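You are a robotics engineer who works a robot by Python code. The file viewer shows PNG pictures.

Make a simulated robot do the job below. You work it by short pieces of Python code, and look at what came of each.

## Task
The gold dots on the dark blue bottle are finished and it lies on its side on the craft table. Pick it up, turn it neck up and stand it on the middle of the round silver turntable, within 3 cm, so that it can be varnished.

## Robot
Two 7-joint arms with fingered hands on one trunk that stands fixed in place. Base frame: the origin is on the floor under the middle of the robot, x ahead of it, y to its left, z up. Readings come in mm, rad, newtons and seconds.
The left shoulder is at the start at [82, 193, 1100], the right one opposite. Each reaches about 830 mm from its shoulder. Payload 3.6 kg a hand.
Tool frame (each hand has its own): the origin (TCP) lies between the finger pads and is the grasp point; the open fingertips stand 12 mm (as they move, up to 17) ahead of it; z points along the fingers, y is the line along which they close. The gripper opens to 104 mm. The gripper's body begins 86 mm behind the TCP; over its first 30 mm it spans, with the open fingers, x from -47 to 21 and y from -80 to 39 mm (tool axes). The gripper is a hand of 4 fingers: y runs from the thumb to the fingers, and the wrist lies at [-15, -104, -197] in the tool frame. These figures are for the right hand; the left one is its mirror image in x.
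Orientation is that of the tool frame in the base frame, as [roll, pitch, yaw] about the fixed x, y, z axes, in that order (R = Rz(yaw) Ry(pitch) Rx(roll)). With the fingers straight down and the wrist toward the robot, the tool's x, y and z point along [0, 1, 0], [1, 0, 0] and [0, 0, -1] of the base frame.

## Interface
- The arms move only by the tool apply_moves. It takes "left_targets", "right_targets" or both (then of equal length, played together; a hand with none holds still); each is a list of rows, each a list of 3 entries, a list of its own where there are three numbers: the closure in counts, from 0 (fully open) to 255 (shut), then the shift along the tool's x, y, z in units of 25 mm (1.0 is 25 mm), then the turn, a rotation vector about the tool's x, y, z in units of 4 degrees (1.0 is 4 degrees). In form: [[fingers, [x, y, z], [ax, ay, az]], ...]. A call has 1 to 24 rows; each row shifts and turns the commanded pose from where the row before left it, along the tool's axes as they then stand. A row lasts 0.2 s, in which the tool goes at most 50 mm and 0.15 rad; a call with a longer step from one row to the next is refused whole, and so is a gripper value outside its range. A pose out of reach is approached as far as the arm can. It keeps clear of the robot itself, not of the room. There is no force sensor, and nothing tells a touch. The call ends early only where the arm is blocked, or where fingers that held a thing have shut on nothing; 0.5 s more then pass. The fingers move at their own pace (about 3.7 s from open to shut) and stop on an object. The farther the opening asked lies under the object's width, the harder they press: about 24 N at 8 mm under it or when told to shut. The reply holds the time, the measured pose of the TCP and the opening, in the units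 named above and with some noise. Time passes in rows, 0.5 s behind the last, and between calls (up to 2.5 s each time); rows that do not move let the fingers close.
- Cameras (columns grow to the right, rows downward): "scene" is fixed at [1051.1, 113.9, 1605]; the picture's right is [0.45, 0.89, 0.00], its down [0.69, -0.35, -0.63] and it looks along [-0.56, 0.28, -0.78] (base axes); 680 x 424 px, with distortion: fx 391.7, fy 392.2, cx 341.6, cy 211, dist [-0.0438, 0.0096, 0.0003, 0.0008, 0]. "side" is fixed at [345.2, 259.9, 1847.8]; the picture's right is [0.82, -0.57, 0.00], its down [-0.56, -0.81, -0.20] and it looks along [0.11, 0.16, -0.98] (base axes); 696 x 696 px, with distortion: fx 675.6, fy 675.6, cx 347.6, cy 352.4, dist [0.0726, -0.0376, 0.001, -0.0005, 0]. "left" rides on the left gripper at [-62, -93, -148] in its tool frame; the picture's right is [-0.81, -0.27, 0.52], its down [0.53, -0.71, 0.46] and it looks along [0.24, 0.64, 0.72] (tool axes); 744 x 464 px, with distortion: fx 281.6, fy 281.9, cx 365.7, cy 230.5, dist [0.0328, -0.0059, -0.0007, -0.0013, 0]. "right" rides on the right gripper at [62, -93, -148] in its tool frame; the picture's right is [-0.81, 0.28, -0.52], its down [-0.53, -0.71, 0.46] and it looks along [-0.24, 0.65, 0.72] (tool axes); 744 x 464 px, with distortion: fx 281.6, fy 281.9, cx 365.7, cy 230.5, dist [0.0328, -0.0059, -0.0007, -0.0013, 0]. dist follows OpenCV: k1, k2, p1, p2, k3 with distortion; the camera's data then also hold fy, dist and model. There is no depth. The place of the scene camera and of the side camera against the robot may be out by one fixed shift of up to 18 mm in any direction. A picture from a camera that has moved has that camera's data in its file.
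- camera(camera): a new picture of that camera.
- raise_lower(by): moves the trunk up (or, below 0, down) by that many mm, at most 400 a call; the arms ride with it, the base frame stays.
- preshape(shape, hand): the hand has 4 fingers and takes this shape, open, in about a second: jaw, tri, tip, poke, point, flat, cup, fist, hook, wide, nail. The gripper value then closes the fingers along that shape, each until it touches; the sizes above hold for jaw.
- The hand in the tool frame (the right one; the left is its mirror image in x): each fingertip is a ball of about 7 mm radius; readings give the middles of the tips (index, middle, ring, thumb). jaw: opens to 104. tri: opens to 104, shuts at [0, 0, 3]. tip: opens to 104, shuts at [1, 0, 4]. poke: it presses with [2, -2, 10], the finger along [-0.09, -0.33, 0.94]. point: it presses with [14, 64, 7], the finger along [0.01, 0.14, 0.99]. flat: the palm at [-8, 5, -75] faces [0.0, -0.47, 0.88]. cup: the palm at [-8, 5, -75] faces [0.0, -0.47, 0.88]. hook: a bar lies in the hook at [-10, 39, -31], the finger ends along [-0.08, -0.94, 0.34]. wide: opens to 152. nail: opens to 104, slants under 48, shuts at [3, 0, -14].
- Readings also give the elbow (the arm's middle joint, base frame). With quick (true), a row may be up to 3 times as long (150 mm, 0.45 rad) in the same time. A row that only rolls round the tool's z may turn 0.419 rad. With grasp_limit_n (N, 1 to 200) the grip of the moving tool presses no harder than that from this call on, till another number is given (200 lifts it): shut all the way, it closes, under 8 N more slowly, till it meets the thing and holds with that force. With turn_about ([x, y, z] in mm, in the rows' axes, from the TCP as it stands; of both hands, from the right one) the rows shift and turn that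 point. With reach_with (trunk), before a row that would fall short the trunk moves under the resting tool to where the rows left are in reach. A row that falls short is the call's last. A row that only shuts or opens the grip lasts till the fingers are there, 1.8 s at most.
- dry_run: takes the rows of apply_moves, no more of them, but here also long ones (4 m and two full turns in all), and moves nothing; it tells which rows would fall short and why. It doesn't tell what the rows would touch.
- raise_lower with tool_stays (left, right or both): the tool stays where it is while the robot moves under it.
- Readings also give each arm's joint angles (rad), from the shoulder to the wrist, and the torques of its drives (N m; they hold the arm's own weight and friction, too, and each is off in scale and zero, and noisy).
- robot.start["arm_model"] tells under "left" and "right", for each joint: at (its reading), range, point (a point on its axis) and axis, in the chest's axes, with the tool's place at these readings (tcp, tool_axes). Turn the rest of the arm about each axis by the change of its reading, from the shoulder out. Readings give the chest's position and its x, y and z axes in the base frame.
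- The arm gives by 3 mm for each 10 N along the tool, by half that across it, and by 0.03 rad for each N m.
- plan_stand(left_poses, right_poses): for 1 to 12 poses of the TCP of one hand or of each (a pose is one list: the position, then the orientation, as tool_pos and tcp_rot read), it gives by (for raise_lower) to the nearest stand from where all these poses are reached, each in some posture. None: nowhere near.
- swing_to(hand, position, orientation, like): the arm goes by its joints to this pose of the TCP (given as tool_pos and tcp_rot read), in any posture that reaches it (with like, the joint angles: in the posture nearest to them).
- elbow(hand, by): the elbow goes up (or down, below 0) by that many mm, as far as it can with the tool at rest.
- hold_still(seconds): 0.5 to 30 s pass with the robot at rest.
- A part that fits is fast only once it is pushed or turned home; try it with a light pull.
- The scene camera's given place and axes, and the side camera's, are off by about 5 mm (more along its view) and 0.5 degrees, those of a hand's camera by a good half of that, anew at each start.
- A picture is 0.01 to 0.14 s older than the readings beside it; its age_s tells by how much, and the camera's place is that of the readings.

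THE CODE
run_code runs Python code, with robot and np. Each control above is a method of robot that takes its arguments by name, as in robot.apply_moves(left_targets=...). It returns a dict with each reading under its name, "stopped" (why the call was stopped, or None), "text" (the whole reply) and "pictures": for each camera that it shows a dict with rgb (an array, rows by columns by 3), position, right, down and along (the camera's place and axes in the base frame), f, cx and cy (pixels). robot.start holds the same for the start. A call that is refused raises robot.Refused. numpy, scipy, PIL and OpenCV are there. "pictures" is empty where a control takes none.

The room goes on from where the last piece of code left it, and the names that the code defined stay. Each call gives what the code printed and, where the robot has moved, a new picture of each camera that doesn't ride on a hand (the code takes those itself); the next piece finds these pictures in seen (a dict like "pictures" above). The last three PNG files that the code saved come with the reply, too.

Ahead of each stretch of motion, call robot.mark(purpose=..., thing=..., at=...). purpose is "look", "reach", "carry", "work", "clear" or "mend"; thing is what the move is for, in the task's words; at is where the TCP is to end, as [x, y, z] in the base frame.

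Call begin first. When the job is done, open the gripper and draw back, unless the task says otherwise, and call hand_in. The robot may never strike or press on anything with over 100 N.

Request:
begin()

```text
The code runs in /workdir/runs/start0.
time: 0.0
left_tool_pos: [395.9, 456.7, 1047.2]
left_tcp_rot: [-3.141, 0.001, 1.572]
left_finger_gap: 103.8
left_shape: jaw
left_fingertips: [[-6.1, 57.8, 3.5], [11.4, 59.0, 4.1], [28.4, 60.4, -0.2], [0.2, -59.3, 2.0]]
left_joint angles: [0.485, 1.288, 0.869, 1.986, 1.424, -1.763, 0.197]
left_joint torques: [6.59, 12.07, 4.83, 1.24, 0.05, 0.69, 0.06]
left_elbow: [94.0, 499.2, 1031.0]
right_tool_pos: [415.7, 61.2, 1109.8]
right_tcp_rot: [3.141, 0.0, 1.569]
right_finger_gap: 103.7
right_shape: jaw
right_fingertips: [[6.1, 57.0, 3.1], [-10.5, 58.9, 3.8], [-27.4, 59.5, 0.1], [0.3, -59.2, 1.5]]
right_joint angles: [2.475, 0.178, -1.171, 1.93, -1.758, 1.988, -1.492]
right_joint torques: [12.54, 1.62, 6.46, -2.32, -0.57, 0.0, 0.02]
right_elbow: [371.8, -220.6, 1214.7]
trunk travel left (down, up): [-332.0, 205.0]
chest position: [64.7, -0.2, 1111.9]
chest axes: [[0.8421, 0.0003, -0.5394], [-0.0004, 1.0, 0.0], [0.5394, 0.0002, 0.8421]]
at 0 s; pictures: scene, side
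```

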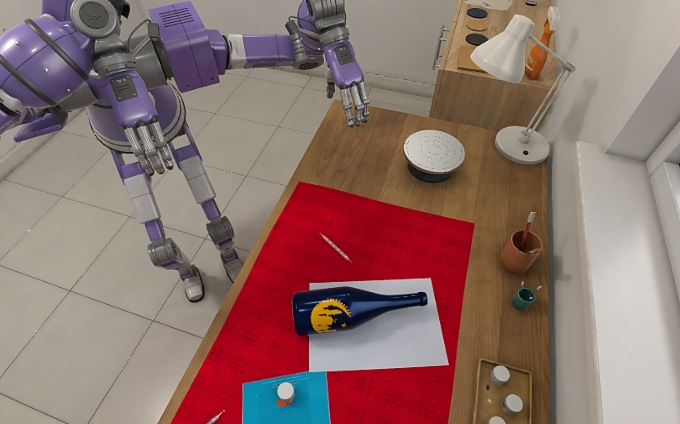

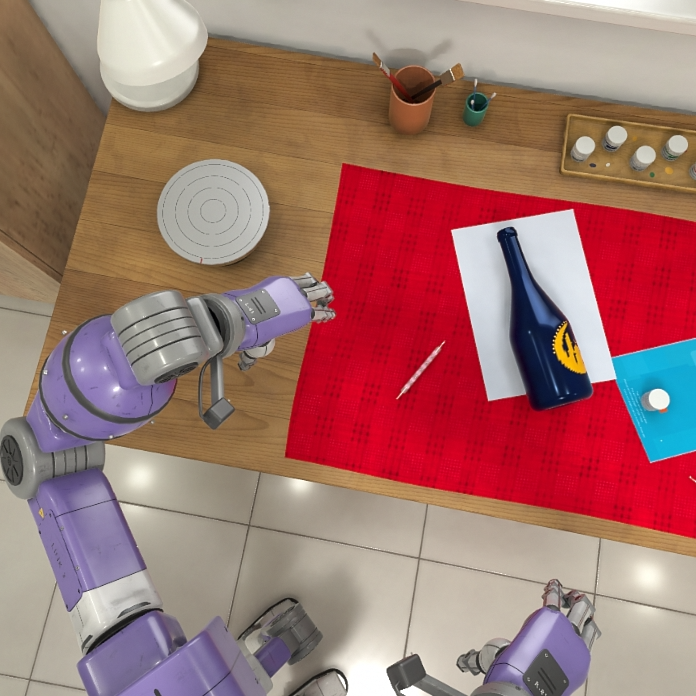

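```python
import numpy as np, cv2, json
from PIL import Image
print(robot.start.keys())
print(robot.start['arm_model'])
P={}
for c in ['scene','side','left','right']:
    r=robot.camera(camera=c)
    p=r['pictures'][c]; P[c]=p
    print(c,{k:v for k,v in p.items() if k!='rgb'})
def save(p,name,s=2,crop=None):
    im=Image.fromarray(np.asarray(p['rgb']).astype(np.uint8))
    if crop: im=im.crop(crop)
    im=im.resize((int(im.width*s),int(im.height*s)),Image.BICUBIC); im.save(name)
save(P['scene'],'scene.png');save(P['left'],'left.png');save(P['right'],'right.png')
```

```text
dict_keys(['stopped', 'text', 'time', 'left_tool_pos', 'left_tcp_rot', 'left_finger_gap', 'left_shape', 'left_fingertips', 'left_joint angles', 'left_joint torques', 'left_elbow', 'right_tool_pos', 'right_tcp_rot', 'right_finger_gap', 'right_shape', 'right_fingertips', 'right_joint angles', 'right_joint torques', 'right_elbow', 'trunk travel left (down, up)', 'chest position', 'chest axes', 'pictures', 'arm_model'])
{'left': {'at': [0.48538, 1.28788, 0.86917, 1.98671, 1.42401, -1.76208, 0.19809], 'range': [[-1.15192, 2.96706], [-0.40143, 2.56563], [-2.56563, 2.56563], [0.03491, 2.51327], [-2.86234, 2.86234], [-2.00713, 2.00713], [-3.00197, 3.00197]], 'point': [[20.0, 124.6, 0.0], [20.0, 192.6, 0.0], [32.2, 282.5, -23.1], [67.3, 498.4, -49.3], [87.9, 508.8, 44.5], [118.6, 471.0, 234.2], [170.1, 471.0, 215.1]], 'axis': [[0.0, -1.0, 0.0], [0.8845, 0.0, 0.4666], [-0.1302, -0.9603, 0.2469], [0.9647, -0.1802, -0.1919], [-0.1567, 0.1929, -0.9686], [-0.0683, -0.9805, -0.1843], [-0.9375, -0.0001, 0.348]], 'slides': [False, False, False, False, False, False, False], 'tcp': [312.9, 456.0, 124.5], 'tool_axes': [[-0.0002, 1.0, -0.0002], [0.8421, 0.0003, 0.5393], [0.5393, 0.0, -0.8421]]}, 'right': {'at': [2.4747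, 0.17837, -1.17129, 1.93068, -1.75772, 1.98863, -1.49156], 'range': [[-1.15192, 2.96706], [-0.40143, 2.56563], [-2.56563, 2.56563], [0.03491, 2.51327], [-2.86234, 2.86234], [-2.00713, 2.00713], [-3.00197, 3.00197]], 'point': [[20.0, -124.6, 0.0], [20.0, -192.6, 0.0], [77.0, -209.2, 72.4], [204.0, -221.5, 252.0], [181.1, -133.1, 283.6], [101.6, 45.3, 297.9], [153.2, 45.3, 278.8]], 'axis': [[0.0, -1.0, 0.0], [0.7857, 0.0, -0.6185], [0.6087, -0.1774, 0.7733], [-0.7665, -0.3828, 0.5156], [-0.4059, 0.911, 0.073], [-0.3465, -0.0795, -0.9347], [0.9376, 0.0002, -0.3476]], 'slides': [False, False, False, False, False, False, False], 'tcp': [295.9, 60.3, 188.2], 'tool_axes': [[-0.0002, 1.0, -0.0002], [0.8419, 0.0003, 0.5396], [0.5396, 0.0, -0.8419]]}}
scene {'position': array([1051.1,  113.9, 1605. ]), 'right': array([0.4541, 0.891 , 0.    ]), 'down': array([ 0.6949, -0.3542, -0.6258]), 'along': array([-0.5576,  0.2842, -0.78  ]), 'f': 391.7, 'cx': 341.6, 'cy': 211.0, 'fy': 392.2, 'dist': array([-0.0438,  0.0096,  0.0003,  0.0008,  0.    ]), 'model': 'radial', 'age_s': 0.039}
side {'position': array([ 345.2,  259.9, 1847.8]), 'right': array([ 0.8234, -0.5675,  0.    ]), 'down': array([-0.5563, -0.807 , -0.1983]), 'along': array([ 0.1125,  0.1632, -0.9801]), 'f': 675.6, 'cx': 347.6, 'cy': 352.4, 'fy': 675.6, 'dist': array([ 0.0726, -0.0376,  0.001 , -0.0005,  0.    ]), 'model': 'radial', 'age_s': 0.026}
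left {'position': array([ 303.2,  392.4, 1195.5]), 'right': array([-0.2738, -0.811 , -0.5171]), 'down': array([-0.7131,  0.5319, -0.4568]), 'along': array([ 0.6454,  0.2436, -0.7238]), 'f': 281.6, 'cx': 365.7, 'cy': 230.5, 'fy': 281.9, 'dist': array([ 0.0328, -0.0059, -0.0007, -0.0013,  0.    ]), 'model': 'radial', 'age_s': 0.038}
right {'position': array([ 323.3,  122.2, 1256.9]), 'right': array([ 0.2751, -0.8102,  0.5176]), 'down': array([-0.713 , -0.5331, -0.4555]), 'along': array([ 0.6449, -0.2438, -0.7243]), 'f': 281.6, 'cx': 365.7, 'cy': 230.5, 'fy': 281.9, 'dist': array([ 0.0328, -0.0059, -0.0007, -0.0013,  0.    ]), 'model': 'radial', 'age_s': 0.042}
at 0 s; pictures: scene.png, left.png, right.png
```

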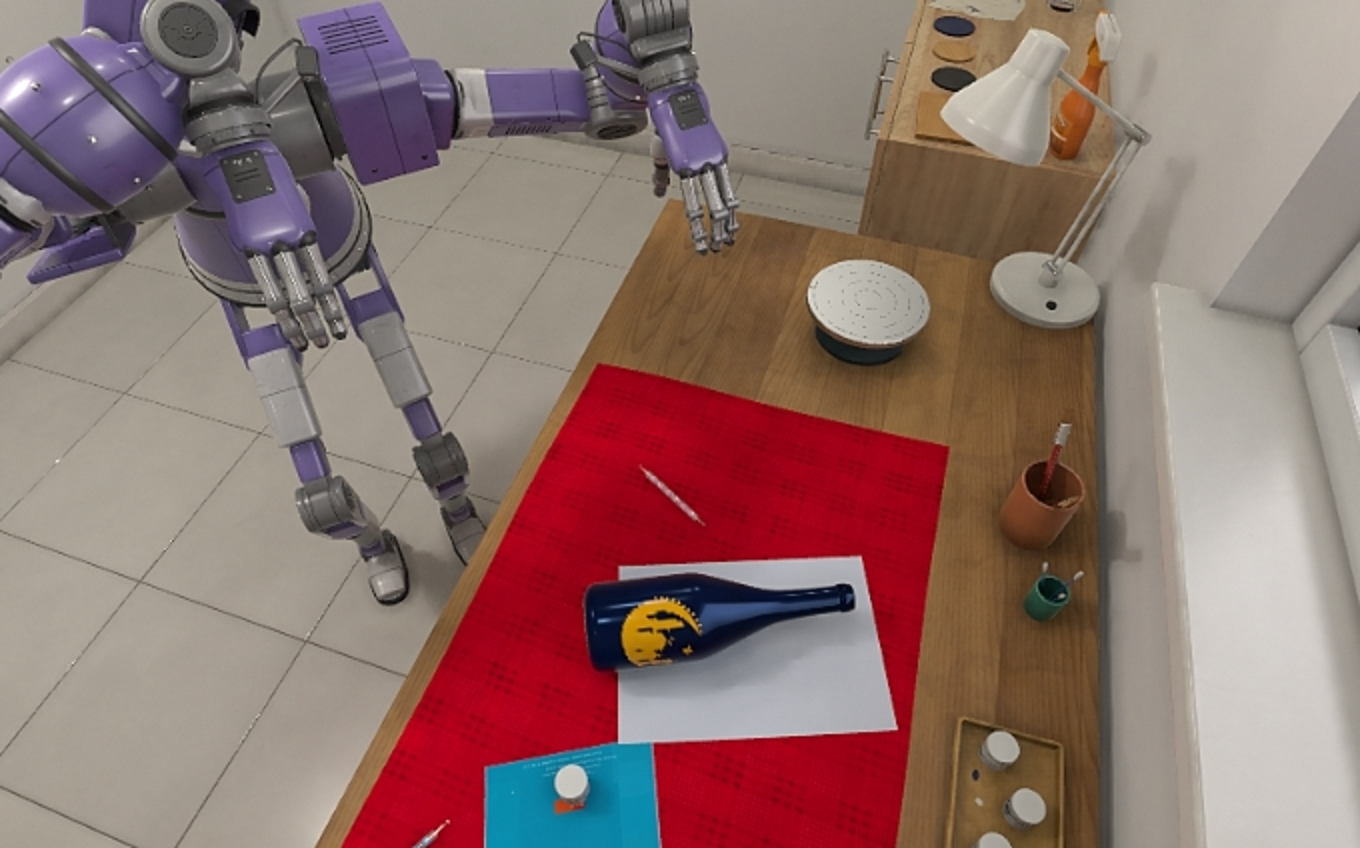

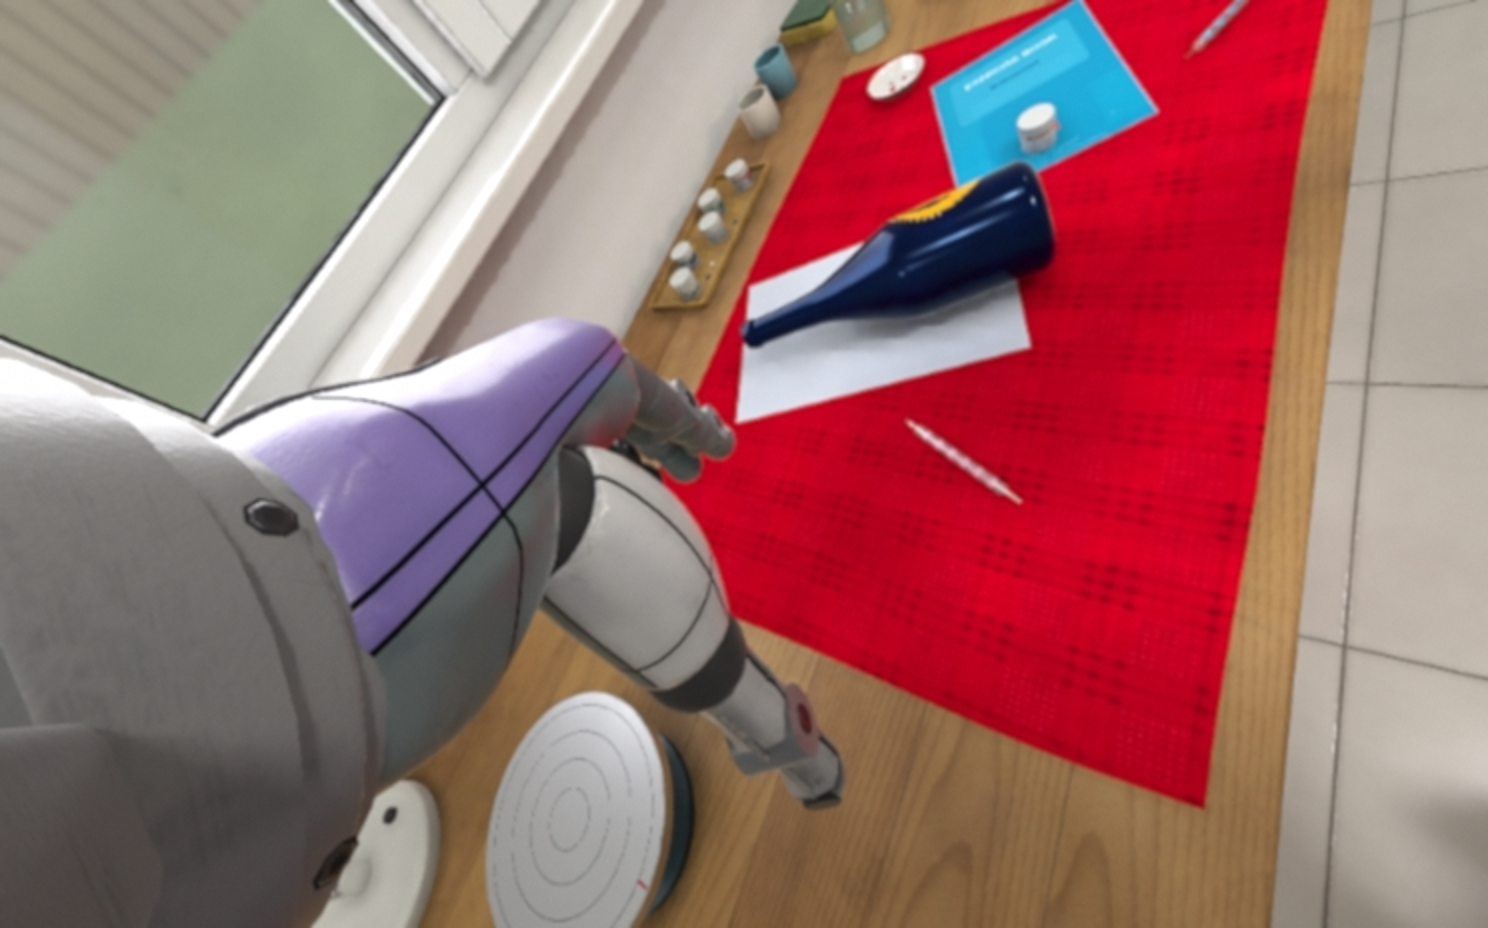

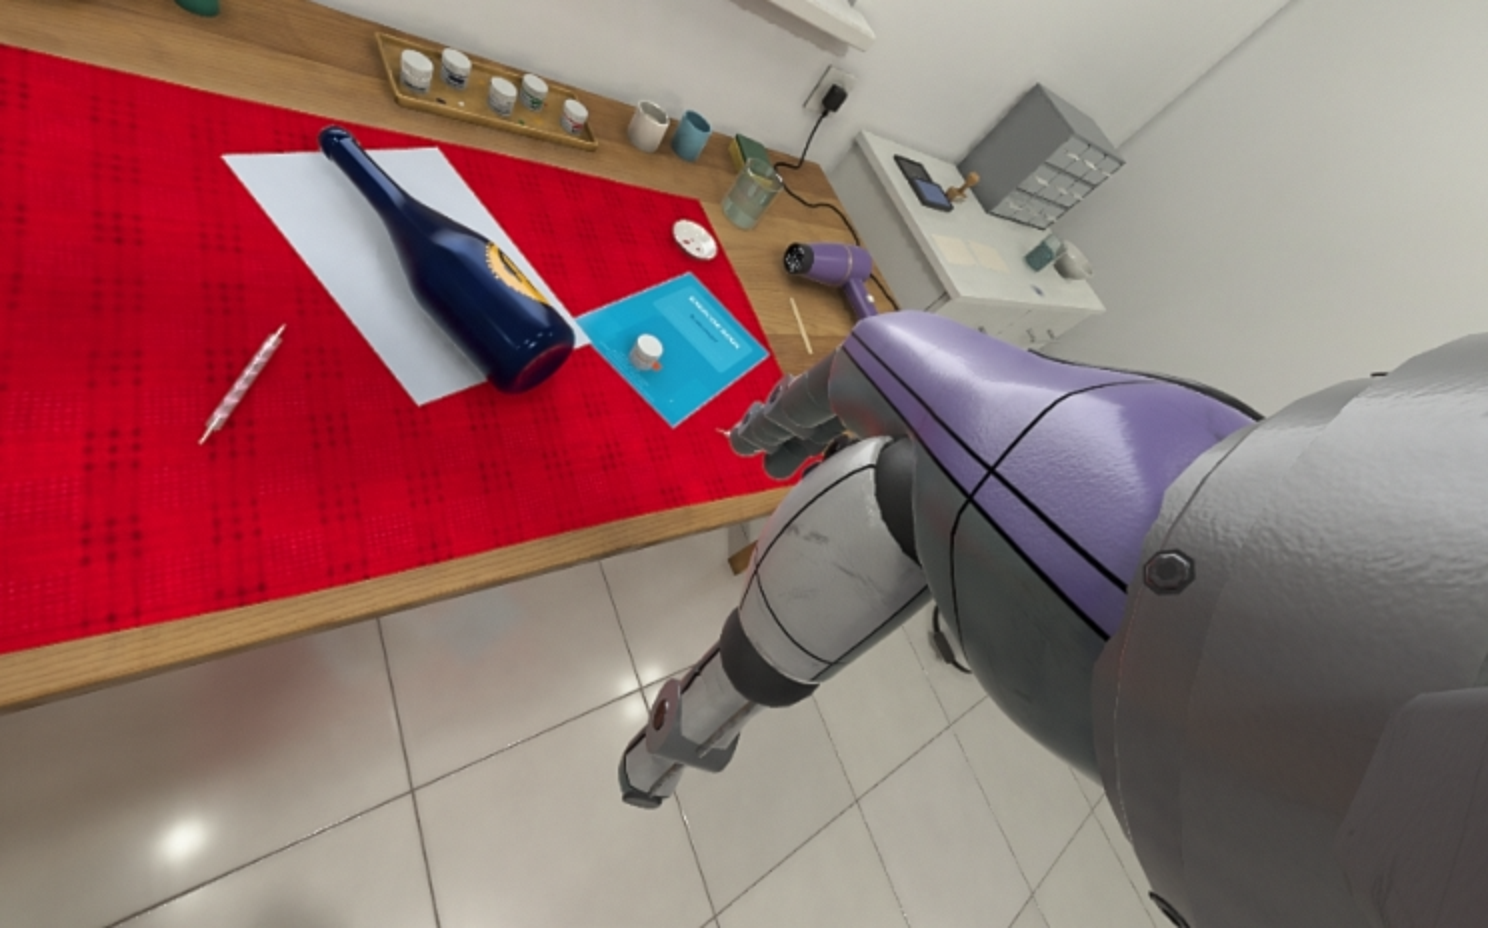

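```python
from scipy.spatial.transform import Rotation as Rot
from scipy.optimize import least_squares
def Kof(p): return np.array([[p['f'],0,p['cx']],[0,p.get('fy',p['f']),p['cy']],[0,0,1.]])
def Rof(p):
    M=np.array([p['right'],p['down'],p['along']],float).T
    u,s,vt=np.linalg.svd(M); return u@vt
def ray(p,uv):
    n=cv2.undistortPoints(np.array([[uv]],float),Kof(p),np.array(p['dist'],float))[0,0]
    d=Rof(p)@np.array([n[0],n[1],1]); return np.array(p['position'],float),d/np.linalg.norm(d)
def proj(p,X):
    X=np.atleast_2d(np.array(X,float))
    Xc=(X-np.array(p['position']))@Rof(p)
    uv,_=cv2.projectPoints(Xc,np.zeros(3),np.zeros(3),Kof(p),np.array(p['dist'],float))
    return uv[:,0]
def tri(obs,PP=None):
    PP=PP or P
    A=np.zeros((3,3));b=np.zeros(3)
    for c,uv in obs.items():
        o,d=ray(PP[c],uv);M=np.eye(3)-np.outer(d,d);A+=M;b+=M@o
    X=np.linalg.solve(A,b)
    return X,{c:np.round(proj(PP[c],X)[0]-uv,1).tolist() for c,uv in obs.items()}
def onz(p,uv,z):
    o,d=ray(p,uv);return o+d*(z-o[2])/d[2]
h=lambda a,b:((a+.5)/2-.5,(b+.5)/2-.5)
L={'A':dict(side=(451,230),scene=h(861,556),left=h(737,422),right=h(222,156)),
'B':dict(side=(573,209),scene=h(897,729),left=h(749,286),right=h(438,148)),
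'C':dict(side=(488,401),scene=h(619,566),left=h(1031,347),right=h(420,405)),
'cl1':dict(side=(343,163),scene=h(949,446)),
'cl2':dict(side=(285,457),scene=h(598,364),left=h(1205,807)),
'pen1':dict(side=(445,341),scene=h(704,525),left=h(906,420),right=h(285,324)),
'pen2':dict(side=(397,399),scene=h(640,465),left=h(1022,503),right=h(200,443)),
'bk':dict(side=(651,462),scene=h(485,767),left=h(1159,112),right=h(673,427)),
'jar':dict(side=(657,399),scene=h(571,781),left=h(1037,115),right=h(649,347)),
'tt':dict(side=(213,211),scene=h(869,300),left=h(569,820)),
}
for k,o in L.items(): 
    X,e=tri(o);print(k,X.round(1),e)
save(P['side'],'a.png',4,(430,190,680,440));save(P['side'],'b.png',6,(140,140,290,290));save(P['scene'],'c.png',6,(280,260,460,380))
```

```text
A [733.1 516.  763.5] {'side': [-0.6, -0.0], 'scene': [-0.5, 0.6], 'left': [-0.1, -0.0], 'right': [-0.4, -0.8]}
B [921.8 430.5 764. ] {'side': [-2.3, -0.3], 'scene': [-0.6, 0.9], 'left': [0.4, -0.1], 'right': [0.6, -1.0]}
C [611.4 250.5 763.5] {'side': [-1.0, -2.3], 'scene': [-0.0, 0.1], 'left': [1.6, -1.2], 'right': [0.0, 0.8]}
cl1 [651.  717.4 769. ] {'side': [0.0, 0.1], 'scene': [0.0, -0.0]}
cl2 [296.6 358.8 765.2] {'side': [1.8, -2.3], 'scene': [0.3, 0.0], 'left': [6.0, 4.3]}
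pen1 [610.6 367.1 769.8] {'side': [-0.8, -1.1], 'scene': [0.2, 0.1], 'left': [1.2, -0.8], 'right': [-0.2, 0.3]}
pen2 [492.  334.6 769.9] {'side': [-0.5, -1.9], 'scene': [-0.0, 0.1], 'left': [1.7, -1.0], 'right': [-0.7, 0.8]}
bk [760.8  33.5 760.6] {'side': [-3.7, -3.1], 'scene': [0.6, 0.5], 'left': [1.7, -1.4], 'right': [2.0, 0.8]}
jar [820.2 107.2 790.7] {'side': [-2.4, -2.4], 'scene': [0.0, -0.0], 'left': [1.1, 0.4], 'right': [2.0, 0.0]}
tt [417.9 738.2 830.7] {'side': [1.9, 0.5], 'scene': [-0.2, 0.4], 'left': [-2.1, 2.7]}
at 0 s; pictures: a.png, b.png, c.png
```

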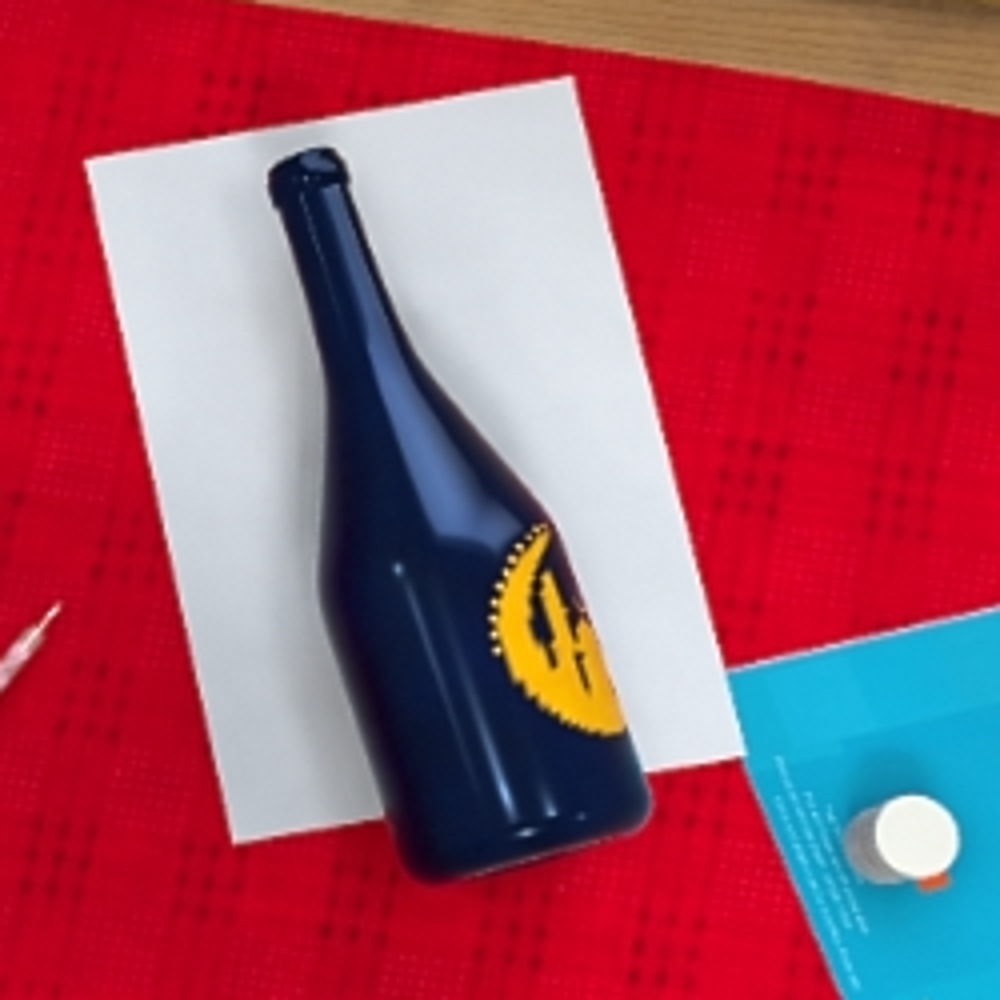

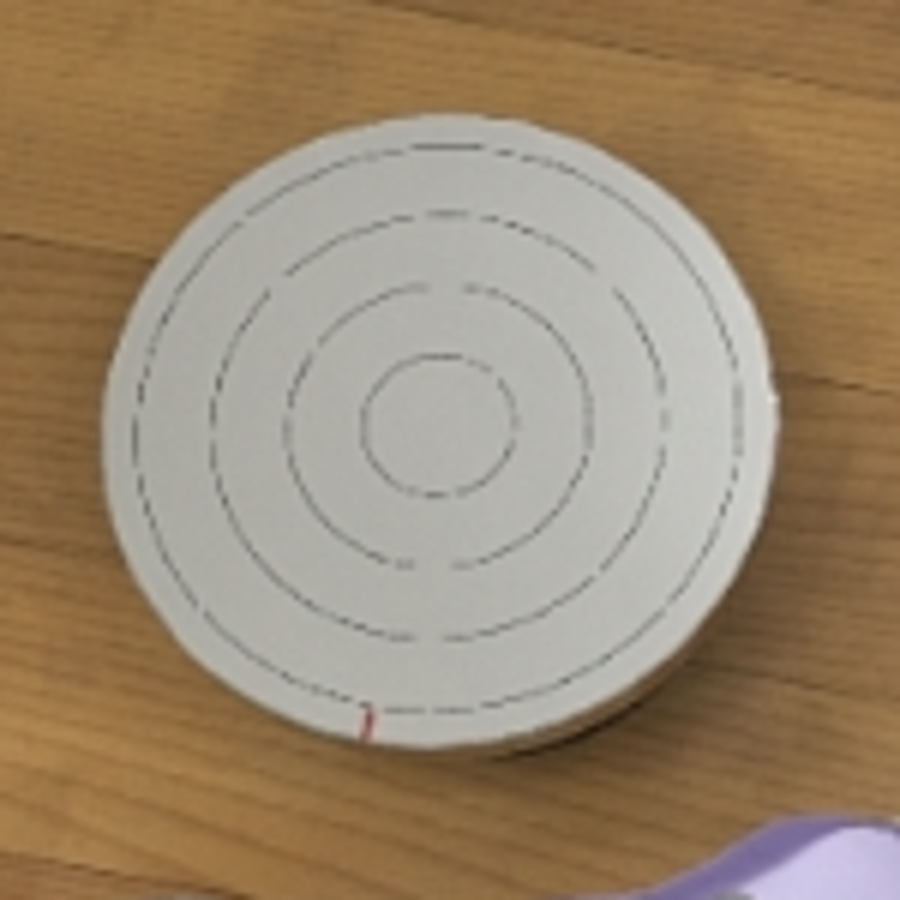

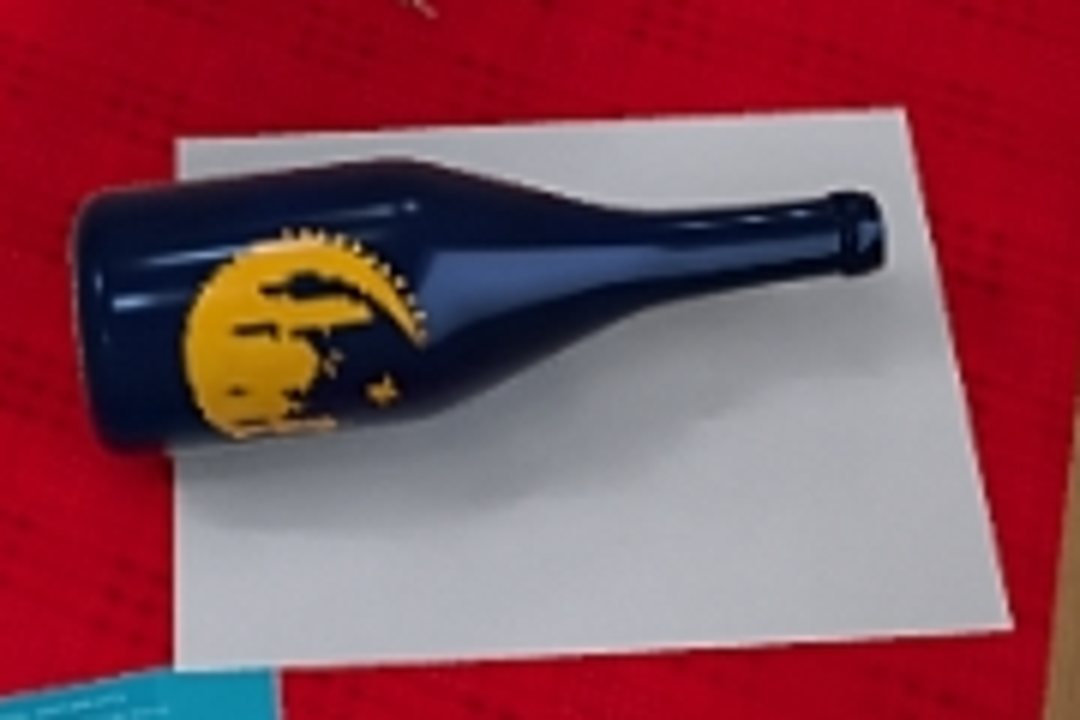

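```python
S=robot.start
def pose(r,hd): return np.array(r[hd+'_tool_pos'],float),Rot.from_euler('xyz',r[hd+'_tcp_rot']).as_matrix()
def tips(r,hd):
    p,R=pose(r,hd);return p+np.array(r[hd+'_fingertips'])@R.T
def view(p,crop,s,pts=None,col=(0,255,0),rad=3):
    im=np.array(Image.fromarray(np.asarray(p['rgb']).astype(np.uint8)).crop(crop).resize((int((crop[2]-crop[0])*s),int((crop[3]-crop[1])*s)),Image.BICUBIC))
    if pts is not None:
        for u in proj(p,pts):
            cv2.circle(im,(int(round((u[0]-crop[0]+.5)*s-.5)),int(round((u[1]-crop[1]+.5)*s-.5))),rad,col,-1)
    return im
T=np.vstack([tips(S,'left'),tips(S,'right')])
for c in P: print(c,proj(P[c],T).round(1).tolist())
a=np.hstack([view(P['scene'],(310,60,390,140),8,T),view(P['scene'],(110,110,190,190),8,T)])
b=np.hstack([view(P['side'],(220,250,348,378),5,T),view(P['side'],(445,536,605,696),4,T)])
Image.fromarray(np.vstack([a,b])).save('a.png')
Image.fromarray(np.hstack([view(P['left'],(290,170,450,420),4,T[:4]),view(P['right'],(290,170,450,420),4,T[4:])])).save('b.png')
```

```text
scene [[354.6, 128.3], [361.8, 126.5], [368.8, 123.1], [333.7, 98.8], [172.5, 170.1], [163.5, 174.1], [153.3, 176.0], [157.3, 132.8]]
side [[332.2, 307.8], [325.0, 296.1], [318.1, 283.6], [249.3, 356.5], [554.4, 576.0], [565.8, 589.0], [578.0, 603.8], [467.9, 649.4]]
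left [[353.0, 221.6], [335.7, 232.7], [315.7, 240.2], [397.3, 384.4], [490.8, 101.8], [206.2, 373.0], [-626.6, 1164.0], [-4989004.7, 2910666.3]]
right [[-241.3, -74.6], [-259.4, -88.5], [-266.9, -103.2], [2250.8, 685.7], [375.9, 219.1], [392.7, 229.3], [412.2, 237.9], [328.6, 381.3]]
at 0 s; pictures: a.png, b.png
```

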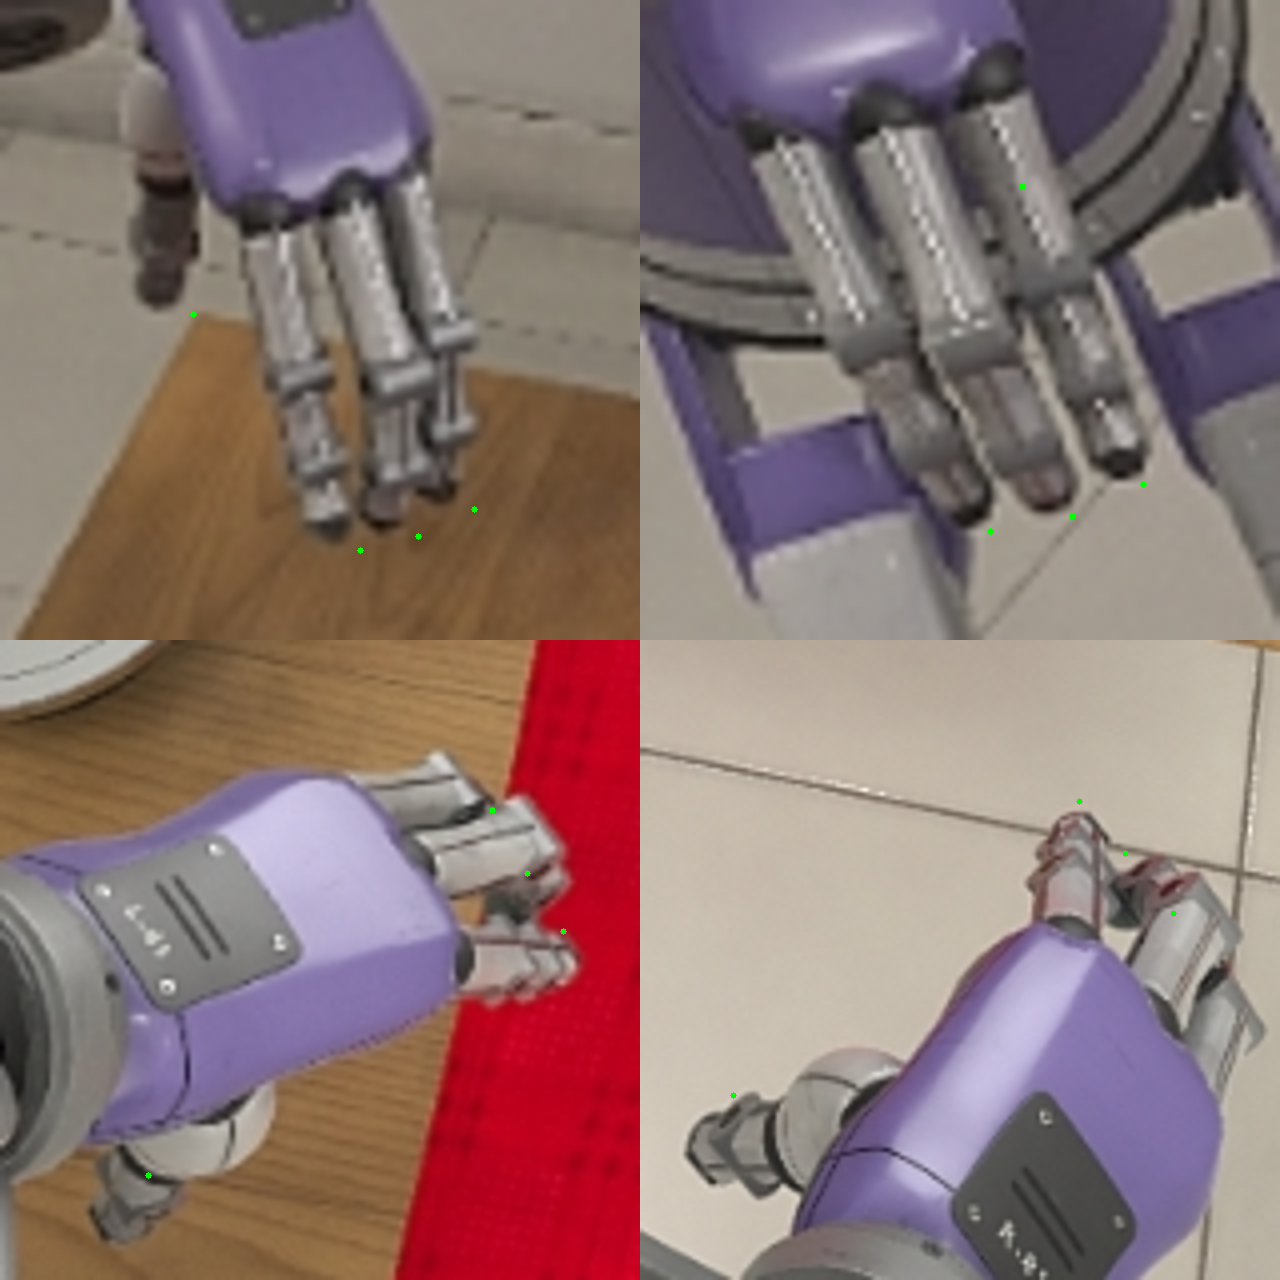

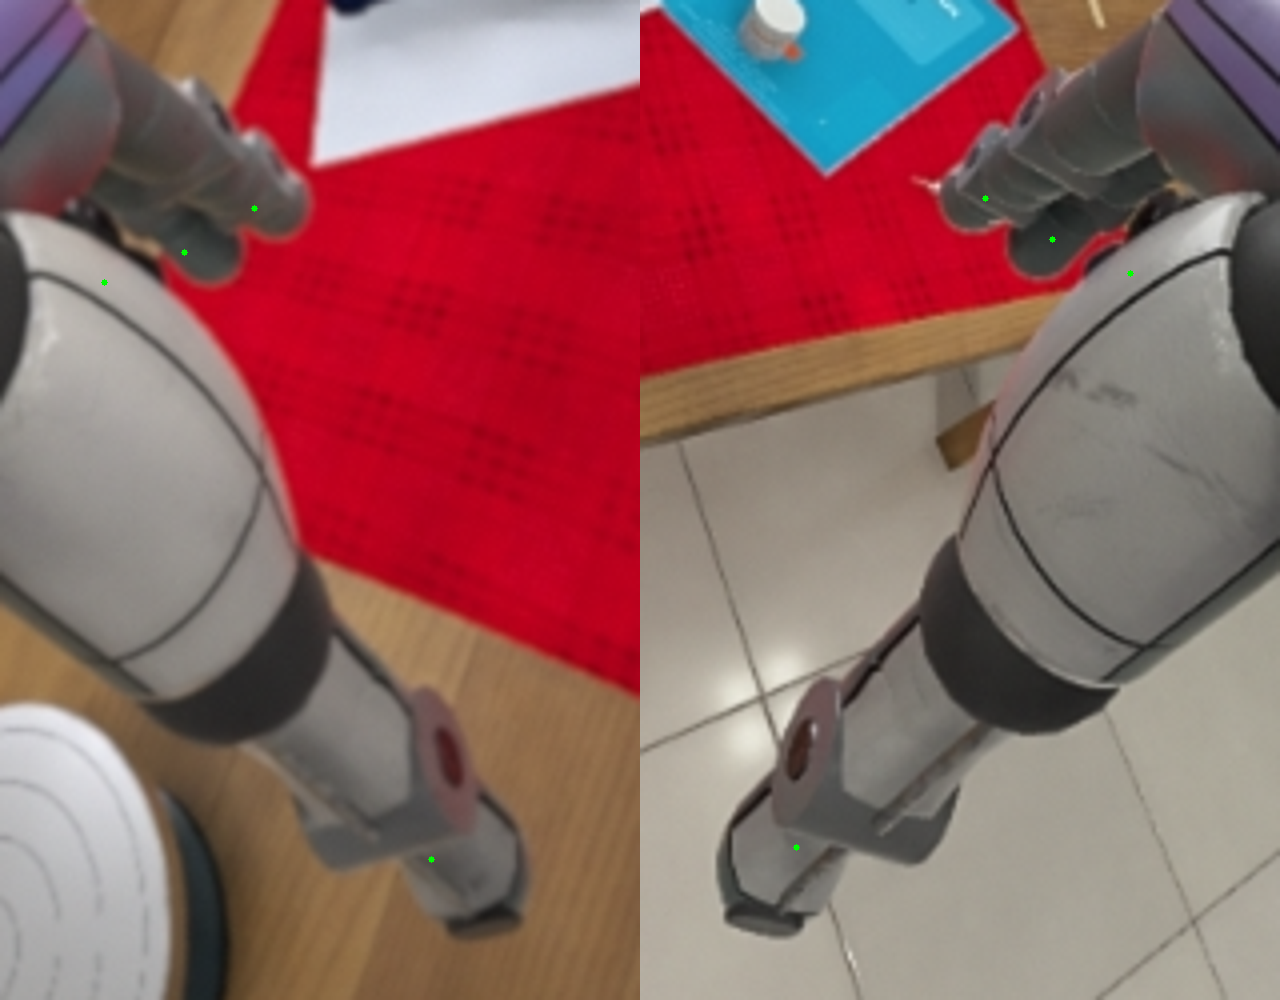

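```python
F=[('scene',0,(350.2,124.2),1),('scene',1,(357.3,122.4),1),('scene',2,(364.1,119.3),1),('scene',3,(329.6,94.3),1),
('scene',4,(168.8,165.4),1),('scene',5,(159.8,169.8),1),('scene',6,(149.6,171.7),1),
('side',0,(328.6,314.6),2),('side',3,(244,363.6),2),('side',4,(552.1,586.9),2),('side',7,(464.6,661.9),2)]
z=lambda x0,y0,s,a,b:(x0+(a+.5)/s-.5,y0+(b+.5)/s-.5)
L['A']['side']=z(430,190,4,84,161);L['B']['side']=z(430,190,4,573,75);L['C']['side']=z(430,190,4,233,845)
L['A']['scene']=z(280,260,6,905,107);L['B']['scene']=z(280,260,6,1014,629);L['C']['scene']=z(280,260,6,176,138)
L['tt']['side']=z(140,140,6,439,426)
L['mark']=dict(side=z(140,140,6,368,726),left=h(643,885))
keys=list(L)
def cams(x):
    Q={}
    for i,c in enumerate(['scene','side','left','right']):
        p=dict(P[c]);d=x[3+6*i:9+6*i]
        R=Rot.from_rotvec(d[3:]).as_matrix()@Rof(p)
        p['position']=np.array(p['position'])+d[:3]+(x[:3] if i<2 else 0)
        p['right'],p['down'],p['along']=R.T;Q[c]=p
    return Q
def res(x):
    Q=cams(x);r=list(x[:3]/10)
    for i in range(4):
        d=x[3+6*i:9+6*i];s=1 if i<2 else .55
        r+=list(d[:3]/(4*s))+list(d[3:]/(0.006*s))
    X=x[27:].reshape(-1,3)
    for k,Xk in zip(keys,X):
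        for c,uv in L[k].items(): r+=list((proj(Q[c],Xk)[0]-uv)/.6)
    for c,i,uv,s in F: r+=list((proj(Q[c],T[i])[0]-uv)/s)
    zz=np.array([X[keys.index(k)][2] for k in ['A','B','C','cl1','cl2']]);r+=list((zz-zz.mean())/.7)
    return np.array(r)
x0=np.r_[np.zeros(27),np.ravel([tri(L[k])[0] for k in keys])]
sol=least_squares(res,x0,x_scale=np.r_[np.ones(3),np.tile([1,1,1,.002,.002,.002],4),np.ones(3*len(keys))]);xcal=sol.x
print(sol.cost,xcal[:3].round(1),xcal[3:27].reshape(4,6).round(4))
Q=cams(xcal)
for k,o in L.items(): 
    X,e=tri(o,Q);print(k,X.round(1),e)
cov=np.linalg.inv(sol.jac.T@sol.jac);print(np.sqrt(np.diag(cov))[27:].reshape(-1,3).round(1))
# masks
M={}
seed={'scene':(345,300),'side':(530,320),'left':(480,125),'right':(235,145)}
ims=[]
for c in P:
    a=np.asarray(P[c]['rgb']).astype(int)
    m=((a[...,0]<95)&(a[...,1]<120)&(a[...,2]<170))|((a[...,0]>100)&(a[...,1]>80)&(a[...,2]<90)&(a[...,1]>.5*a[...,0])&(a[...,0]-a[...,2]>100))
    m=cv2.morphologyEx(m.astype(np.uint8),cv2.MORPH_CLOSE,np.ones((3,3)))
    n,lab=cv2.connectedComponents(m);m=(lab==lab[seed[c][1],seed[c][0]]).astype(np.uint8)
    cs,_=cv2.findContours(m,cv2.RETR_EXTERNAL,cv2.CHAIN_APPROX_NONE);ct=max(cs,key=len)[:,0];M[c]=ct
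    b=a.astype(np.uint8).copy();b[ct[:,1],ct[:,0]]=(0,255,0)
    cx,cy=ct.mean(0).astype(int)
    ims.append(np.array(Image.fromarray(b).crop((cx-110,cy-110,cx+110,cy+110)).resize((660,660))))
Image.fromarray(np.vstack([np.hstack(ims[:2]),np.hstack(ims[2:])])).save('a.png')
```

```text
14.738468432632661 [10.6  2.8 -4.9] [[ 1.3124e+00 -5.0650e-01  2.1286e+00 -2.9000e-03  0.0000e+00 -4.7000e-03]
 [ 3.8680e-01  9.5790e-01 -2.9197e+00  2.0000e-03  2.2000e-03  8.0000e-04]
 [ 1.2077e+00  2.0631e+00  7.4470e-01  1.8000e-03  2.0000e-03  1.6000e-03]
 [-7.5070e-01 -1.5310e+00  1.7145e+00 -1.2000e-03 -2.6000e-03  1.0000e-04]]
A [743.2 522.7 753.2] {'side': [0.1, -0.1], 'scene': [-0.2, 0.1], 'left': [-0.1, 0.2], 'right': [-0.1, -0.2]}
B [934.1 435.6 754.7] {'side': [-0.0, -0.1], 'scene': [-0.0, 0.0], 'left': [0.3, 0.2], 'right': [0.0, -0.4]}
C [619.6 253.1 753.4] {'side': [0.1, -0.1], 'scene': [-0.0, 0.1], 'left': [0.0, -0.5], 'right': [-0.6, 0.2]}
cl1 [661.2 726.3 754.6] {'side': [0.0, 0.1], 'scene': [0.1, -0.0]}
cl2 [301.2 363.5 753.1] {'side': [0.4, -0.1], 'scene': [-0.1, -0.0], 'left': [-0.3, 0.6]}
pen1 [619.5 371.7 758.5] {'side': [-0.3, 0.0], 'scene': [0.2, -0.0], 'left': [0.2, -0.4], 'right': [0.1, 0.2]}
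pen2 [499.  338.8 757.6] {'side': [-0.8, -0.0], 'scene': [-0.2, 0.2], 'left': [-0.5, -0.5], 'right': [0.1, 0.0]}
bk [769.7  33.9 752.8] {'side': [-0.8, 0.1], 'scene': [0.3, 0.2], 'left': [-0.0, -0.5], 'right': [0.3, 0.2]}
jar [829.9 108.3 783.1] {'side': [0.7, -0.1], 'scene': [-0.1, -0.5], 'left': [-0.0, 1.1], 'right': [0.4, -0.3]}
tt [424.5 750.  817.5] {'side': [-0.1, 0.2], 'scene': [0.1, -0.1], 'left': [0.1, -0.2]}
mark [364.7 689.5 818.1] {'side': [0.3, -0.0], 'left': [-0.1, 0.4]}
[[1.6 1.7 2.4]
 [2.  1.7 2.4]
 [1.3 1.1 2.4]
 [1.7 2.4 2.4]
 [1.4 1.2 2.4]
 [1.4 1.3 2.5]
 [1.3 1.2 2.6]
 [1.7 1.4 2.6]
 [1.7 1.3 2.5]
 [1.5 2.6 3. ]
 [1.6 3.3 5. ]]
at 0 s; pictures: a.png
```

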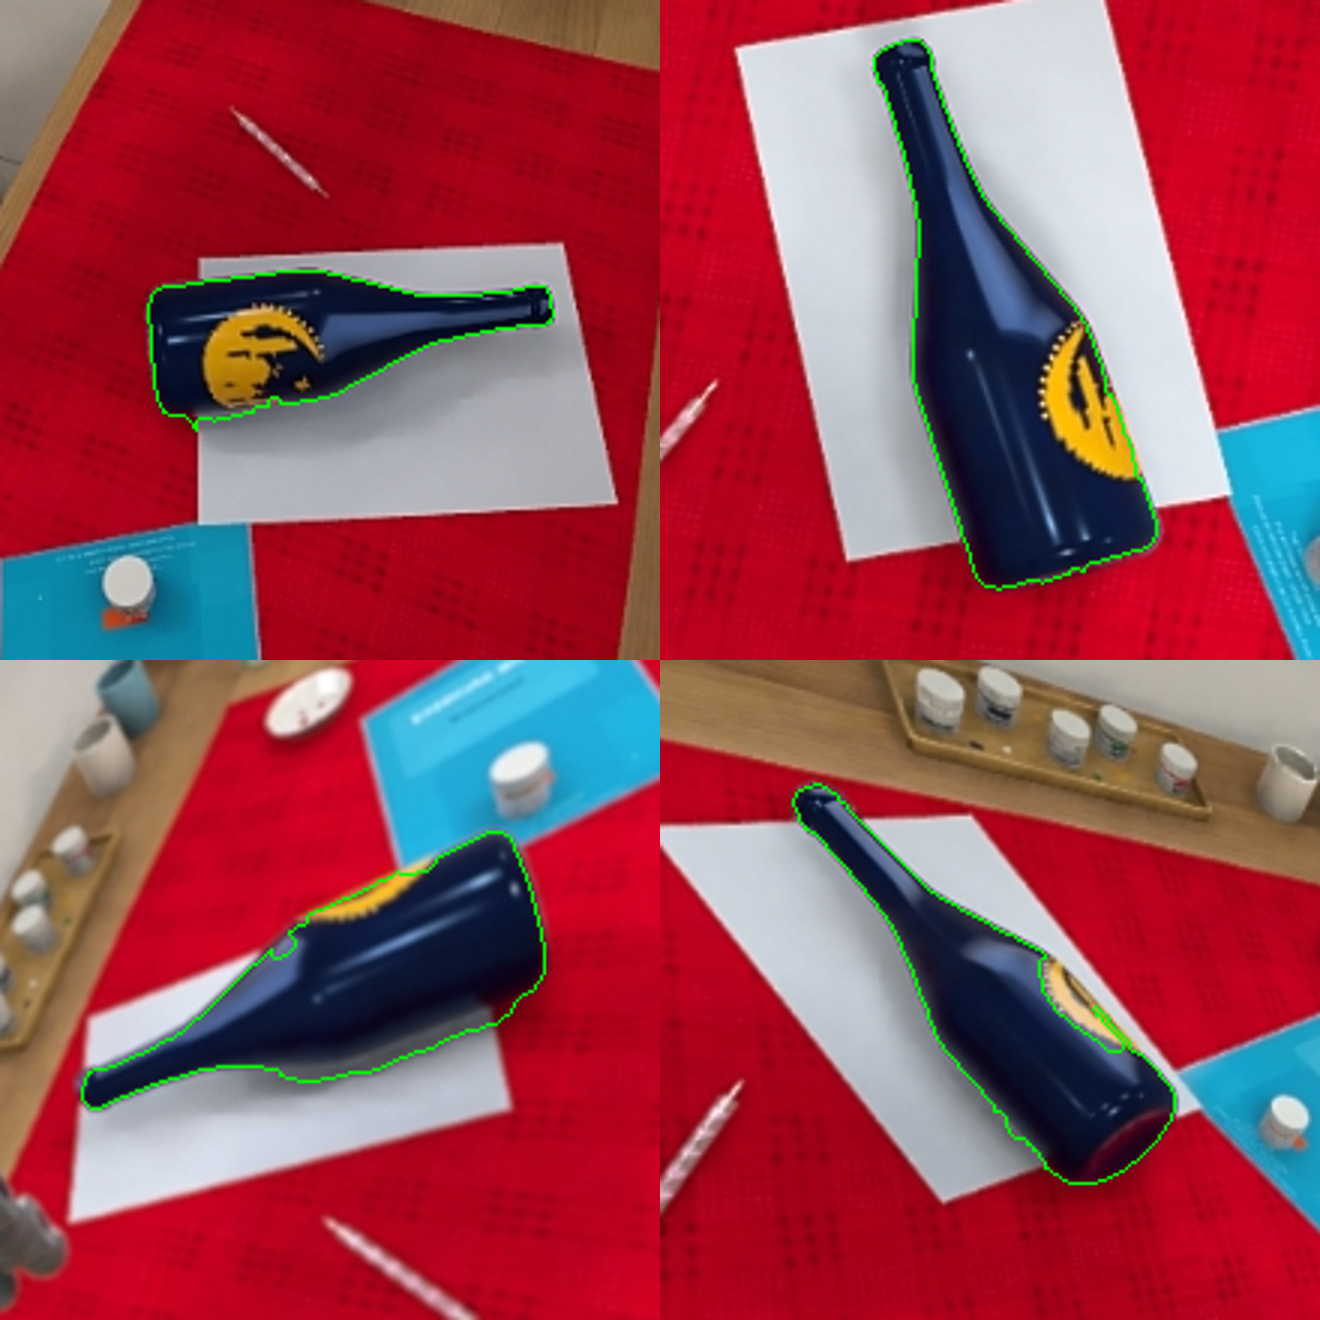

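```python
from scipy.interpolate import PchipInterpolator
def prof(q):
    R,s1,s2,r2,Lb,rn,rl,rm=q
    ss=[0,3,10,s1-10,s1,(s1+s2)/2,s2,(s2+Lb)/2,Lb-17,Lb-14,Lb-3,Lb]
    rr=[R-8,R-3,R,R,R-.7,rm,r2,(r2+rn)/2-1,rn,rl,rl,rl-2]
    return np.array(ss),np.array(rr)
def sd(o,D,b,a,q):
    ss,rr=prof(q);s=np.linspace(0,1,1)
    # signed distance along the rays
    mid=b+a*q[4]/2
    t0=np.linalg.norm(mid-o);t=t0+np.linspace(-190,190,381)
    X=o+D[:,None,:]*t[None,:,None]-b
    u=X@a;r=np.linalg.norm(X-u[...,None]*a,axis=2)
    d=np.maximum(r-np.interp(u,ss,rr),np.maximum(-u,u-q[4]))
    return d.min(1)
RAY={c:(Q[c]['position'],np.array([ray(Q[c],u)[1] for u in M[c][::2]])) for c in M}
def ax(yaw,pit): return np.array([np.cos(yaw)*np.cos(pit),np.sin(yaw)*np.cos(pit),np.sin(pit)])
def rb(x):
    r=[]
    for c,(o,D) in RAY.items():
        px=np.linalg.norm(x[:3]-o)/Q[c]['f']
        r+=list((sd(o,D,x[:3],ax(x[3],x[4]),x[5:])+.5*px)*(1 if c in('side','scene') else .5))
    return np.array(r)
x0=np.array([700,190,800,1.15,0,47,125,210,18,300,14,16,32.])
s=least_squares(rb,x0,loss='soft_l1',f_scale=.7,x_scale=[1,1,1,.005,.005]+[1]*8,diff_step=None);xb=s.x
print(xb.round(3),np.median(abs(s.fun)))
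B0=xb[:3];A0=ax(xb[3],xb[4]);qb=xb[5:]
print('lamp base',tri(dict(scene=h(1045,288),side=(150,66)),Q))
print('shade',tri(dict(scene=h(995,128),side=(153,40)),Q))
print('cup',tri(dict(scene=h(1052,487),side=(413,84)),Q))
for u in [(103,430),(779,420),(450,113),(430,747)]: print(onz(Q['side'],z(140,140,6,*u),817.5).round())
for u in [(105,445),(400,499),(695,556),(108,110),(52,310)]: print('edge',onz(Q['side'],u,753).round())
print(onz(Q['scene'],h(668,199),753))
```

```text
[6.99784e+02 1.85950e+02 7.99057e+02 1.22800e+00 2.00000e-03 4.71250e+01
 1.19567e+02 2.01042e+02 1.73190e+01 2.92361e+02 1.36150e+01 1.52840e+01
 3.22690e+01] 0.5922575058234132
lamp base (array([ 483.57712185, 1067.21439677,  758.84795932]), {'scene': [-0.2, 0.1], 'side': [-0.1, -0.4]})
shade (array([ 465.82205773,  847.73591239, 1090.67638605]), {'scene': [0.0, -0.0], 'side': [0.0, 0.0]})
cup (array([806.60543523, 735.65638194, 841.56749241]), {'scene': [0.9, -0.3], 'side': [0.2, 1.4]})
[351. 799. 818.]
[501. 700. 818.]
[476. 824. 818.]
[375. 676. 818.]
edge [ 78. 542. 753.]
edge [413. 208. 753.]
edge [ 734. -111.  753.]
edge [ 379. 1040.  753.]
edge [119. 781. 753.]
[-14.27023349 637.22988924 753.        ]
at 0 s; pictures: none, as the robot has not moved
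```

```python
pL,RL=pose(S,'left')
J={'iK':dict(scene=z(310,60,8,265,212),side=z(220,250,5,458,325)),
'iP':dict(scene=z(310,60,8,298,372),side=z(220,250,5,505,325),left=z(290,170,4,190,130)),
'iD':dict(scene=z(310,60,8,317,465),side=z(220,250,5,540,325),left=z(290,170,4,245,175)),
'iE':dict(scene=z(310,60,8,328,535),side=z(220,250,5,560,322),left=z(290,170,4,285,215)),
'tM':dict(scene=z(310,60,8,165,178),side=z(220,250,5,150,525),left=z(290,170,4,255,670)),
'tI':dict(scene=z(310,60,8,165,240),side=z(220,250,5,135,550),left=z(290,170,4,395,790)),
'tE':dict(scene=z(310,60,8,158,298),side=z(220,250,5,112,582),left=z(290,170,4,483,920))}
for k,o in J.items():
    X,e=tri(o,Q);print(k,((X-pL)@RL).round(1),e)
Image.fromarray(view(Q['scene'],(390,0,590,190),5)).save('a.png')
Image.fromarray(view(Q['side'],(60,0,300,280),4)).save('b.png')
```

```text
iK [-14.1  32.2 -80.2] {'scene': [-0.8, 0.3], 'side': [-0.5, -1.6]}
iP [-10.5  44.7 -35.6] {'scene': [-0.8, 0.7], 'side': [-0.4, -0.1], 'left': [-3.1, 0.1]}
iD [ -8.8  54.3 -10.9] {'scene': [-0.6, 0.5], 'side': [-0.8, -0.4], 'left': [-1.1, -0.5]}
iE [-6.7 60.3  9.6] {'scene': [0.0, 0.4], 'side': [-1.1, 0.4], 'left': [-0.6, -1.3]}
tM [ -4.8 -46.3 -43.6] {'scene': [-0.5, -0.2], 'side': [0.7, -1.7], 'left': [2.0, 2.4]}
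tI [ -1.9 -54.  -16.1] {'scene': [-0.5, 0.3], 'side': [0.2, -0.3], 'left': [-2.4, 1.1]}
tE [  1.7 -64.6  11. ] {'scene': [0.0, 0.0], 'side': [-0.9, 0.0], 'left': [0.5, -2.1]}
at 0 s; pictures: a.png, b.png
```

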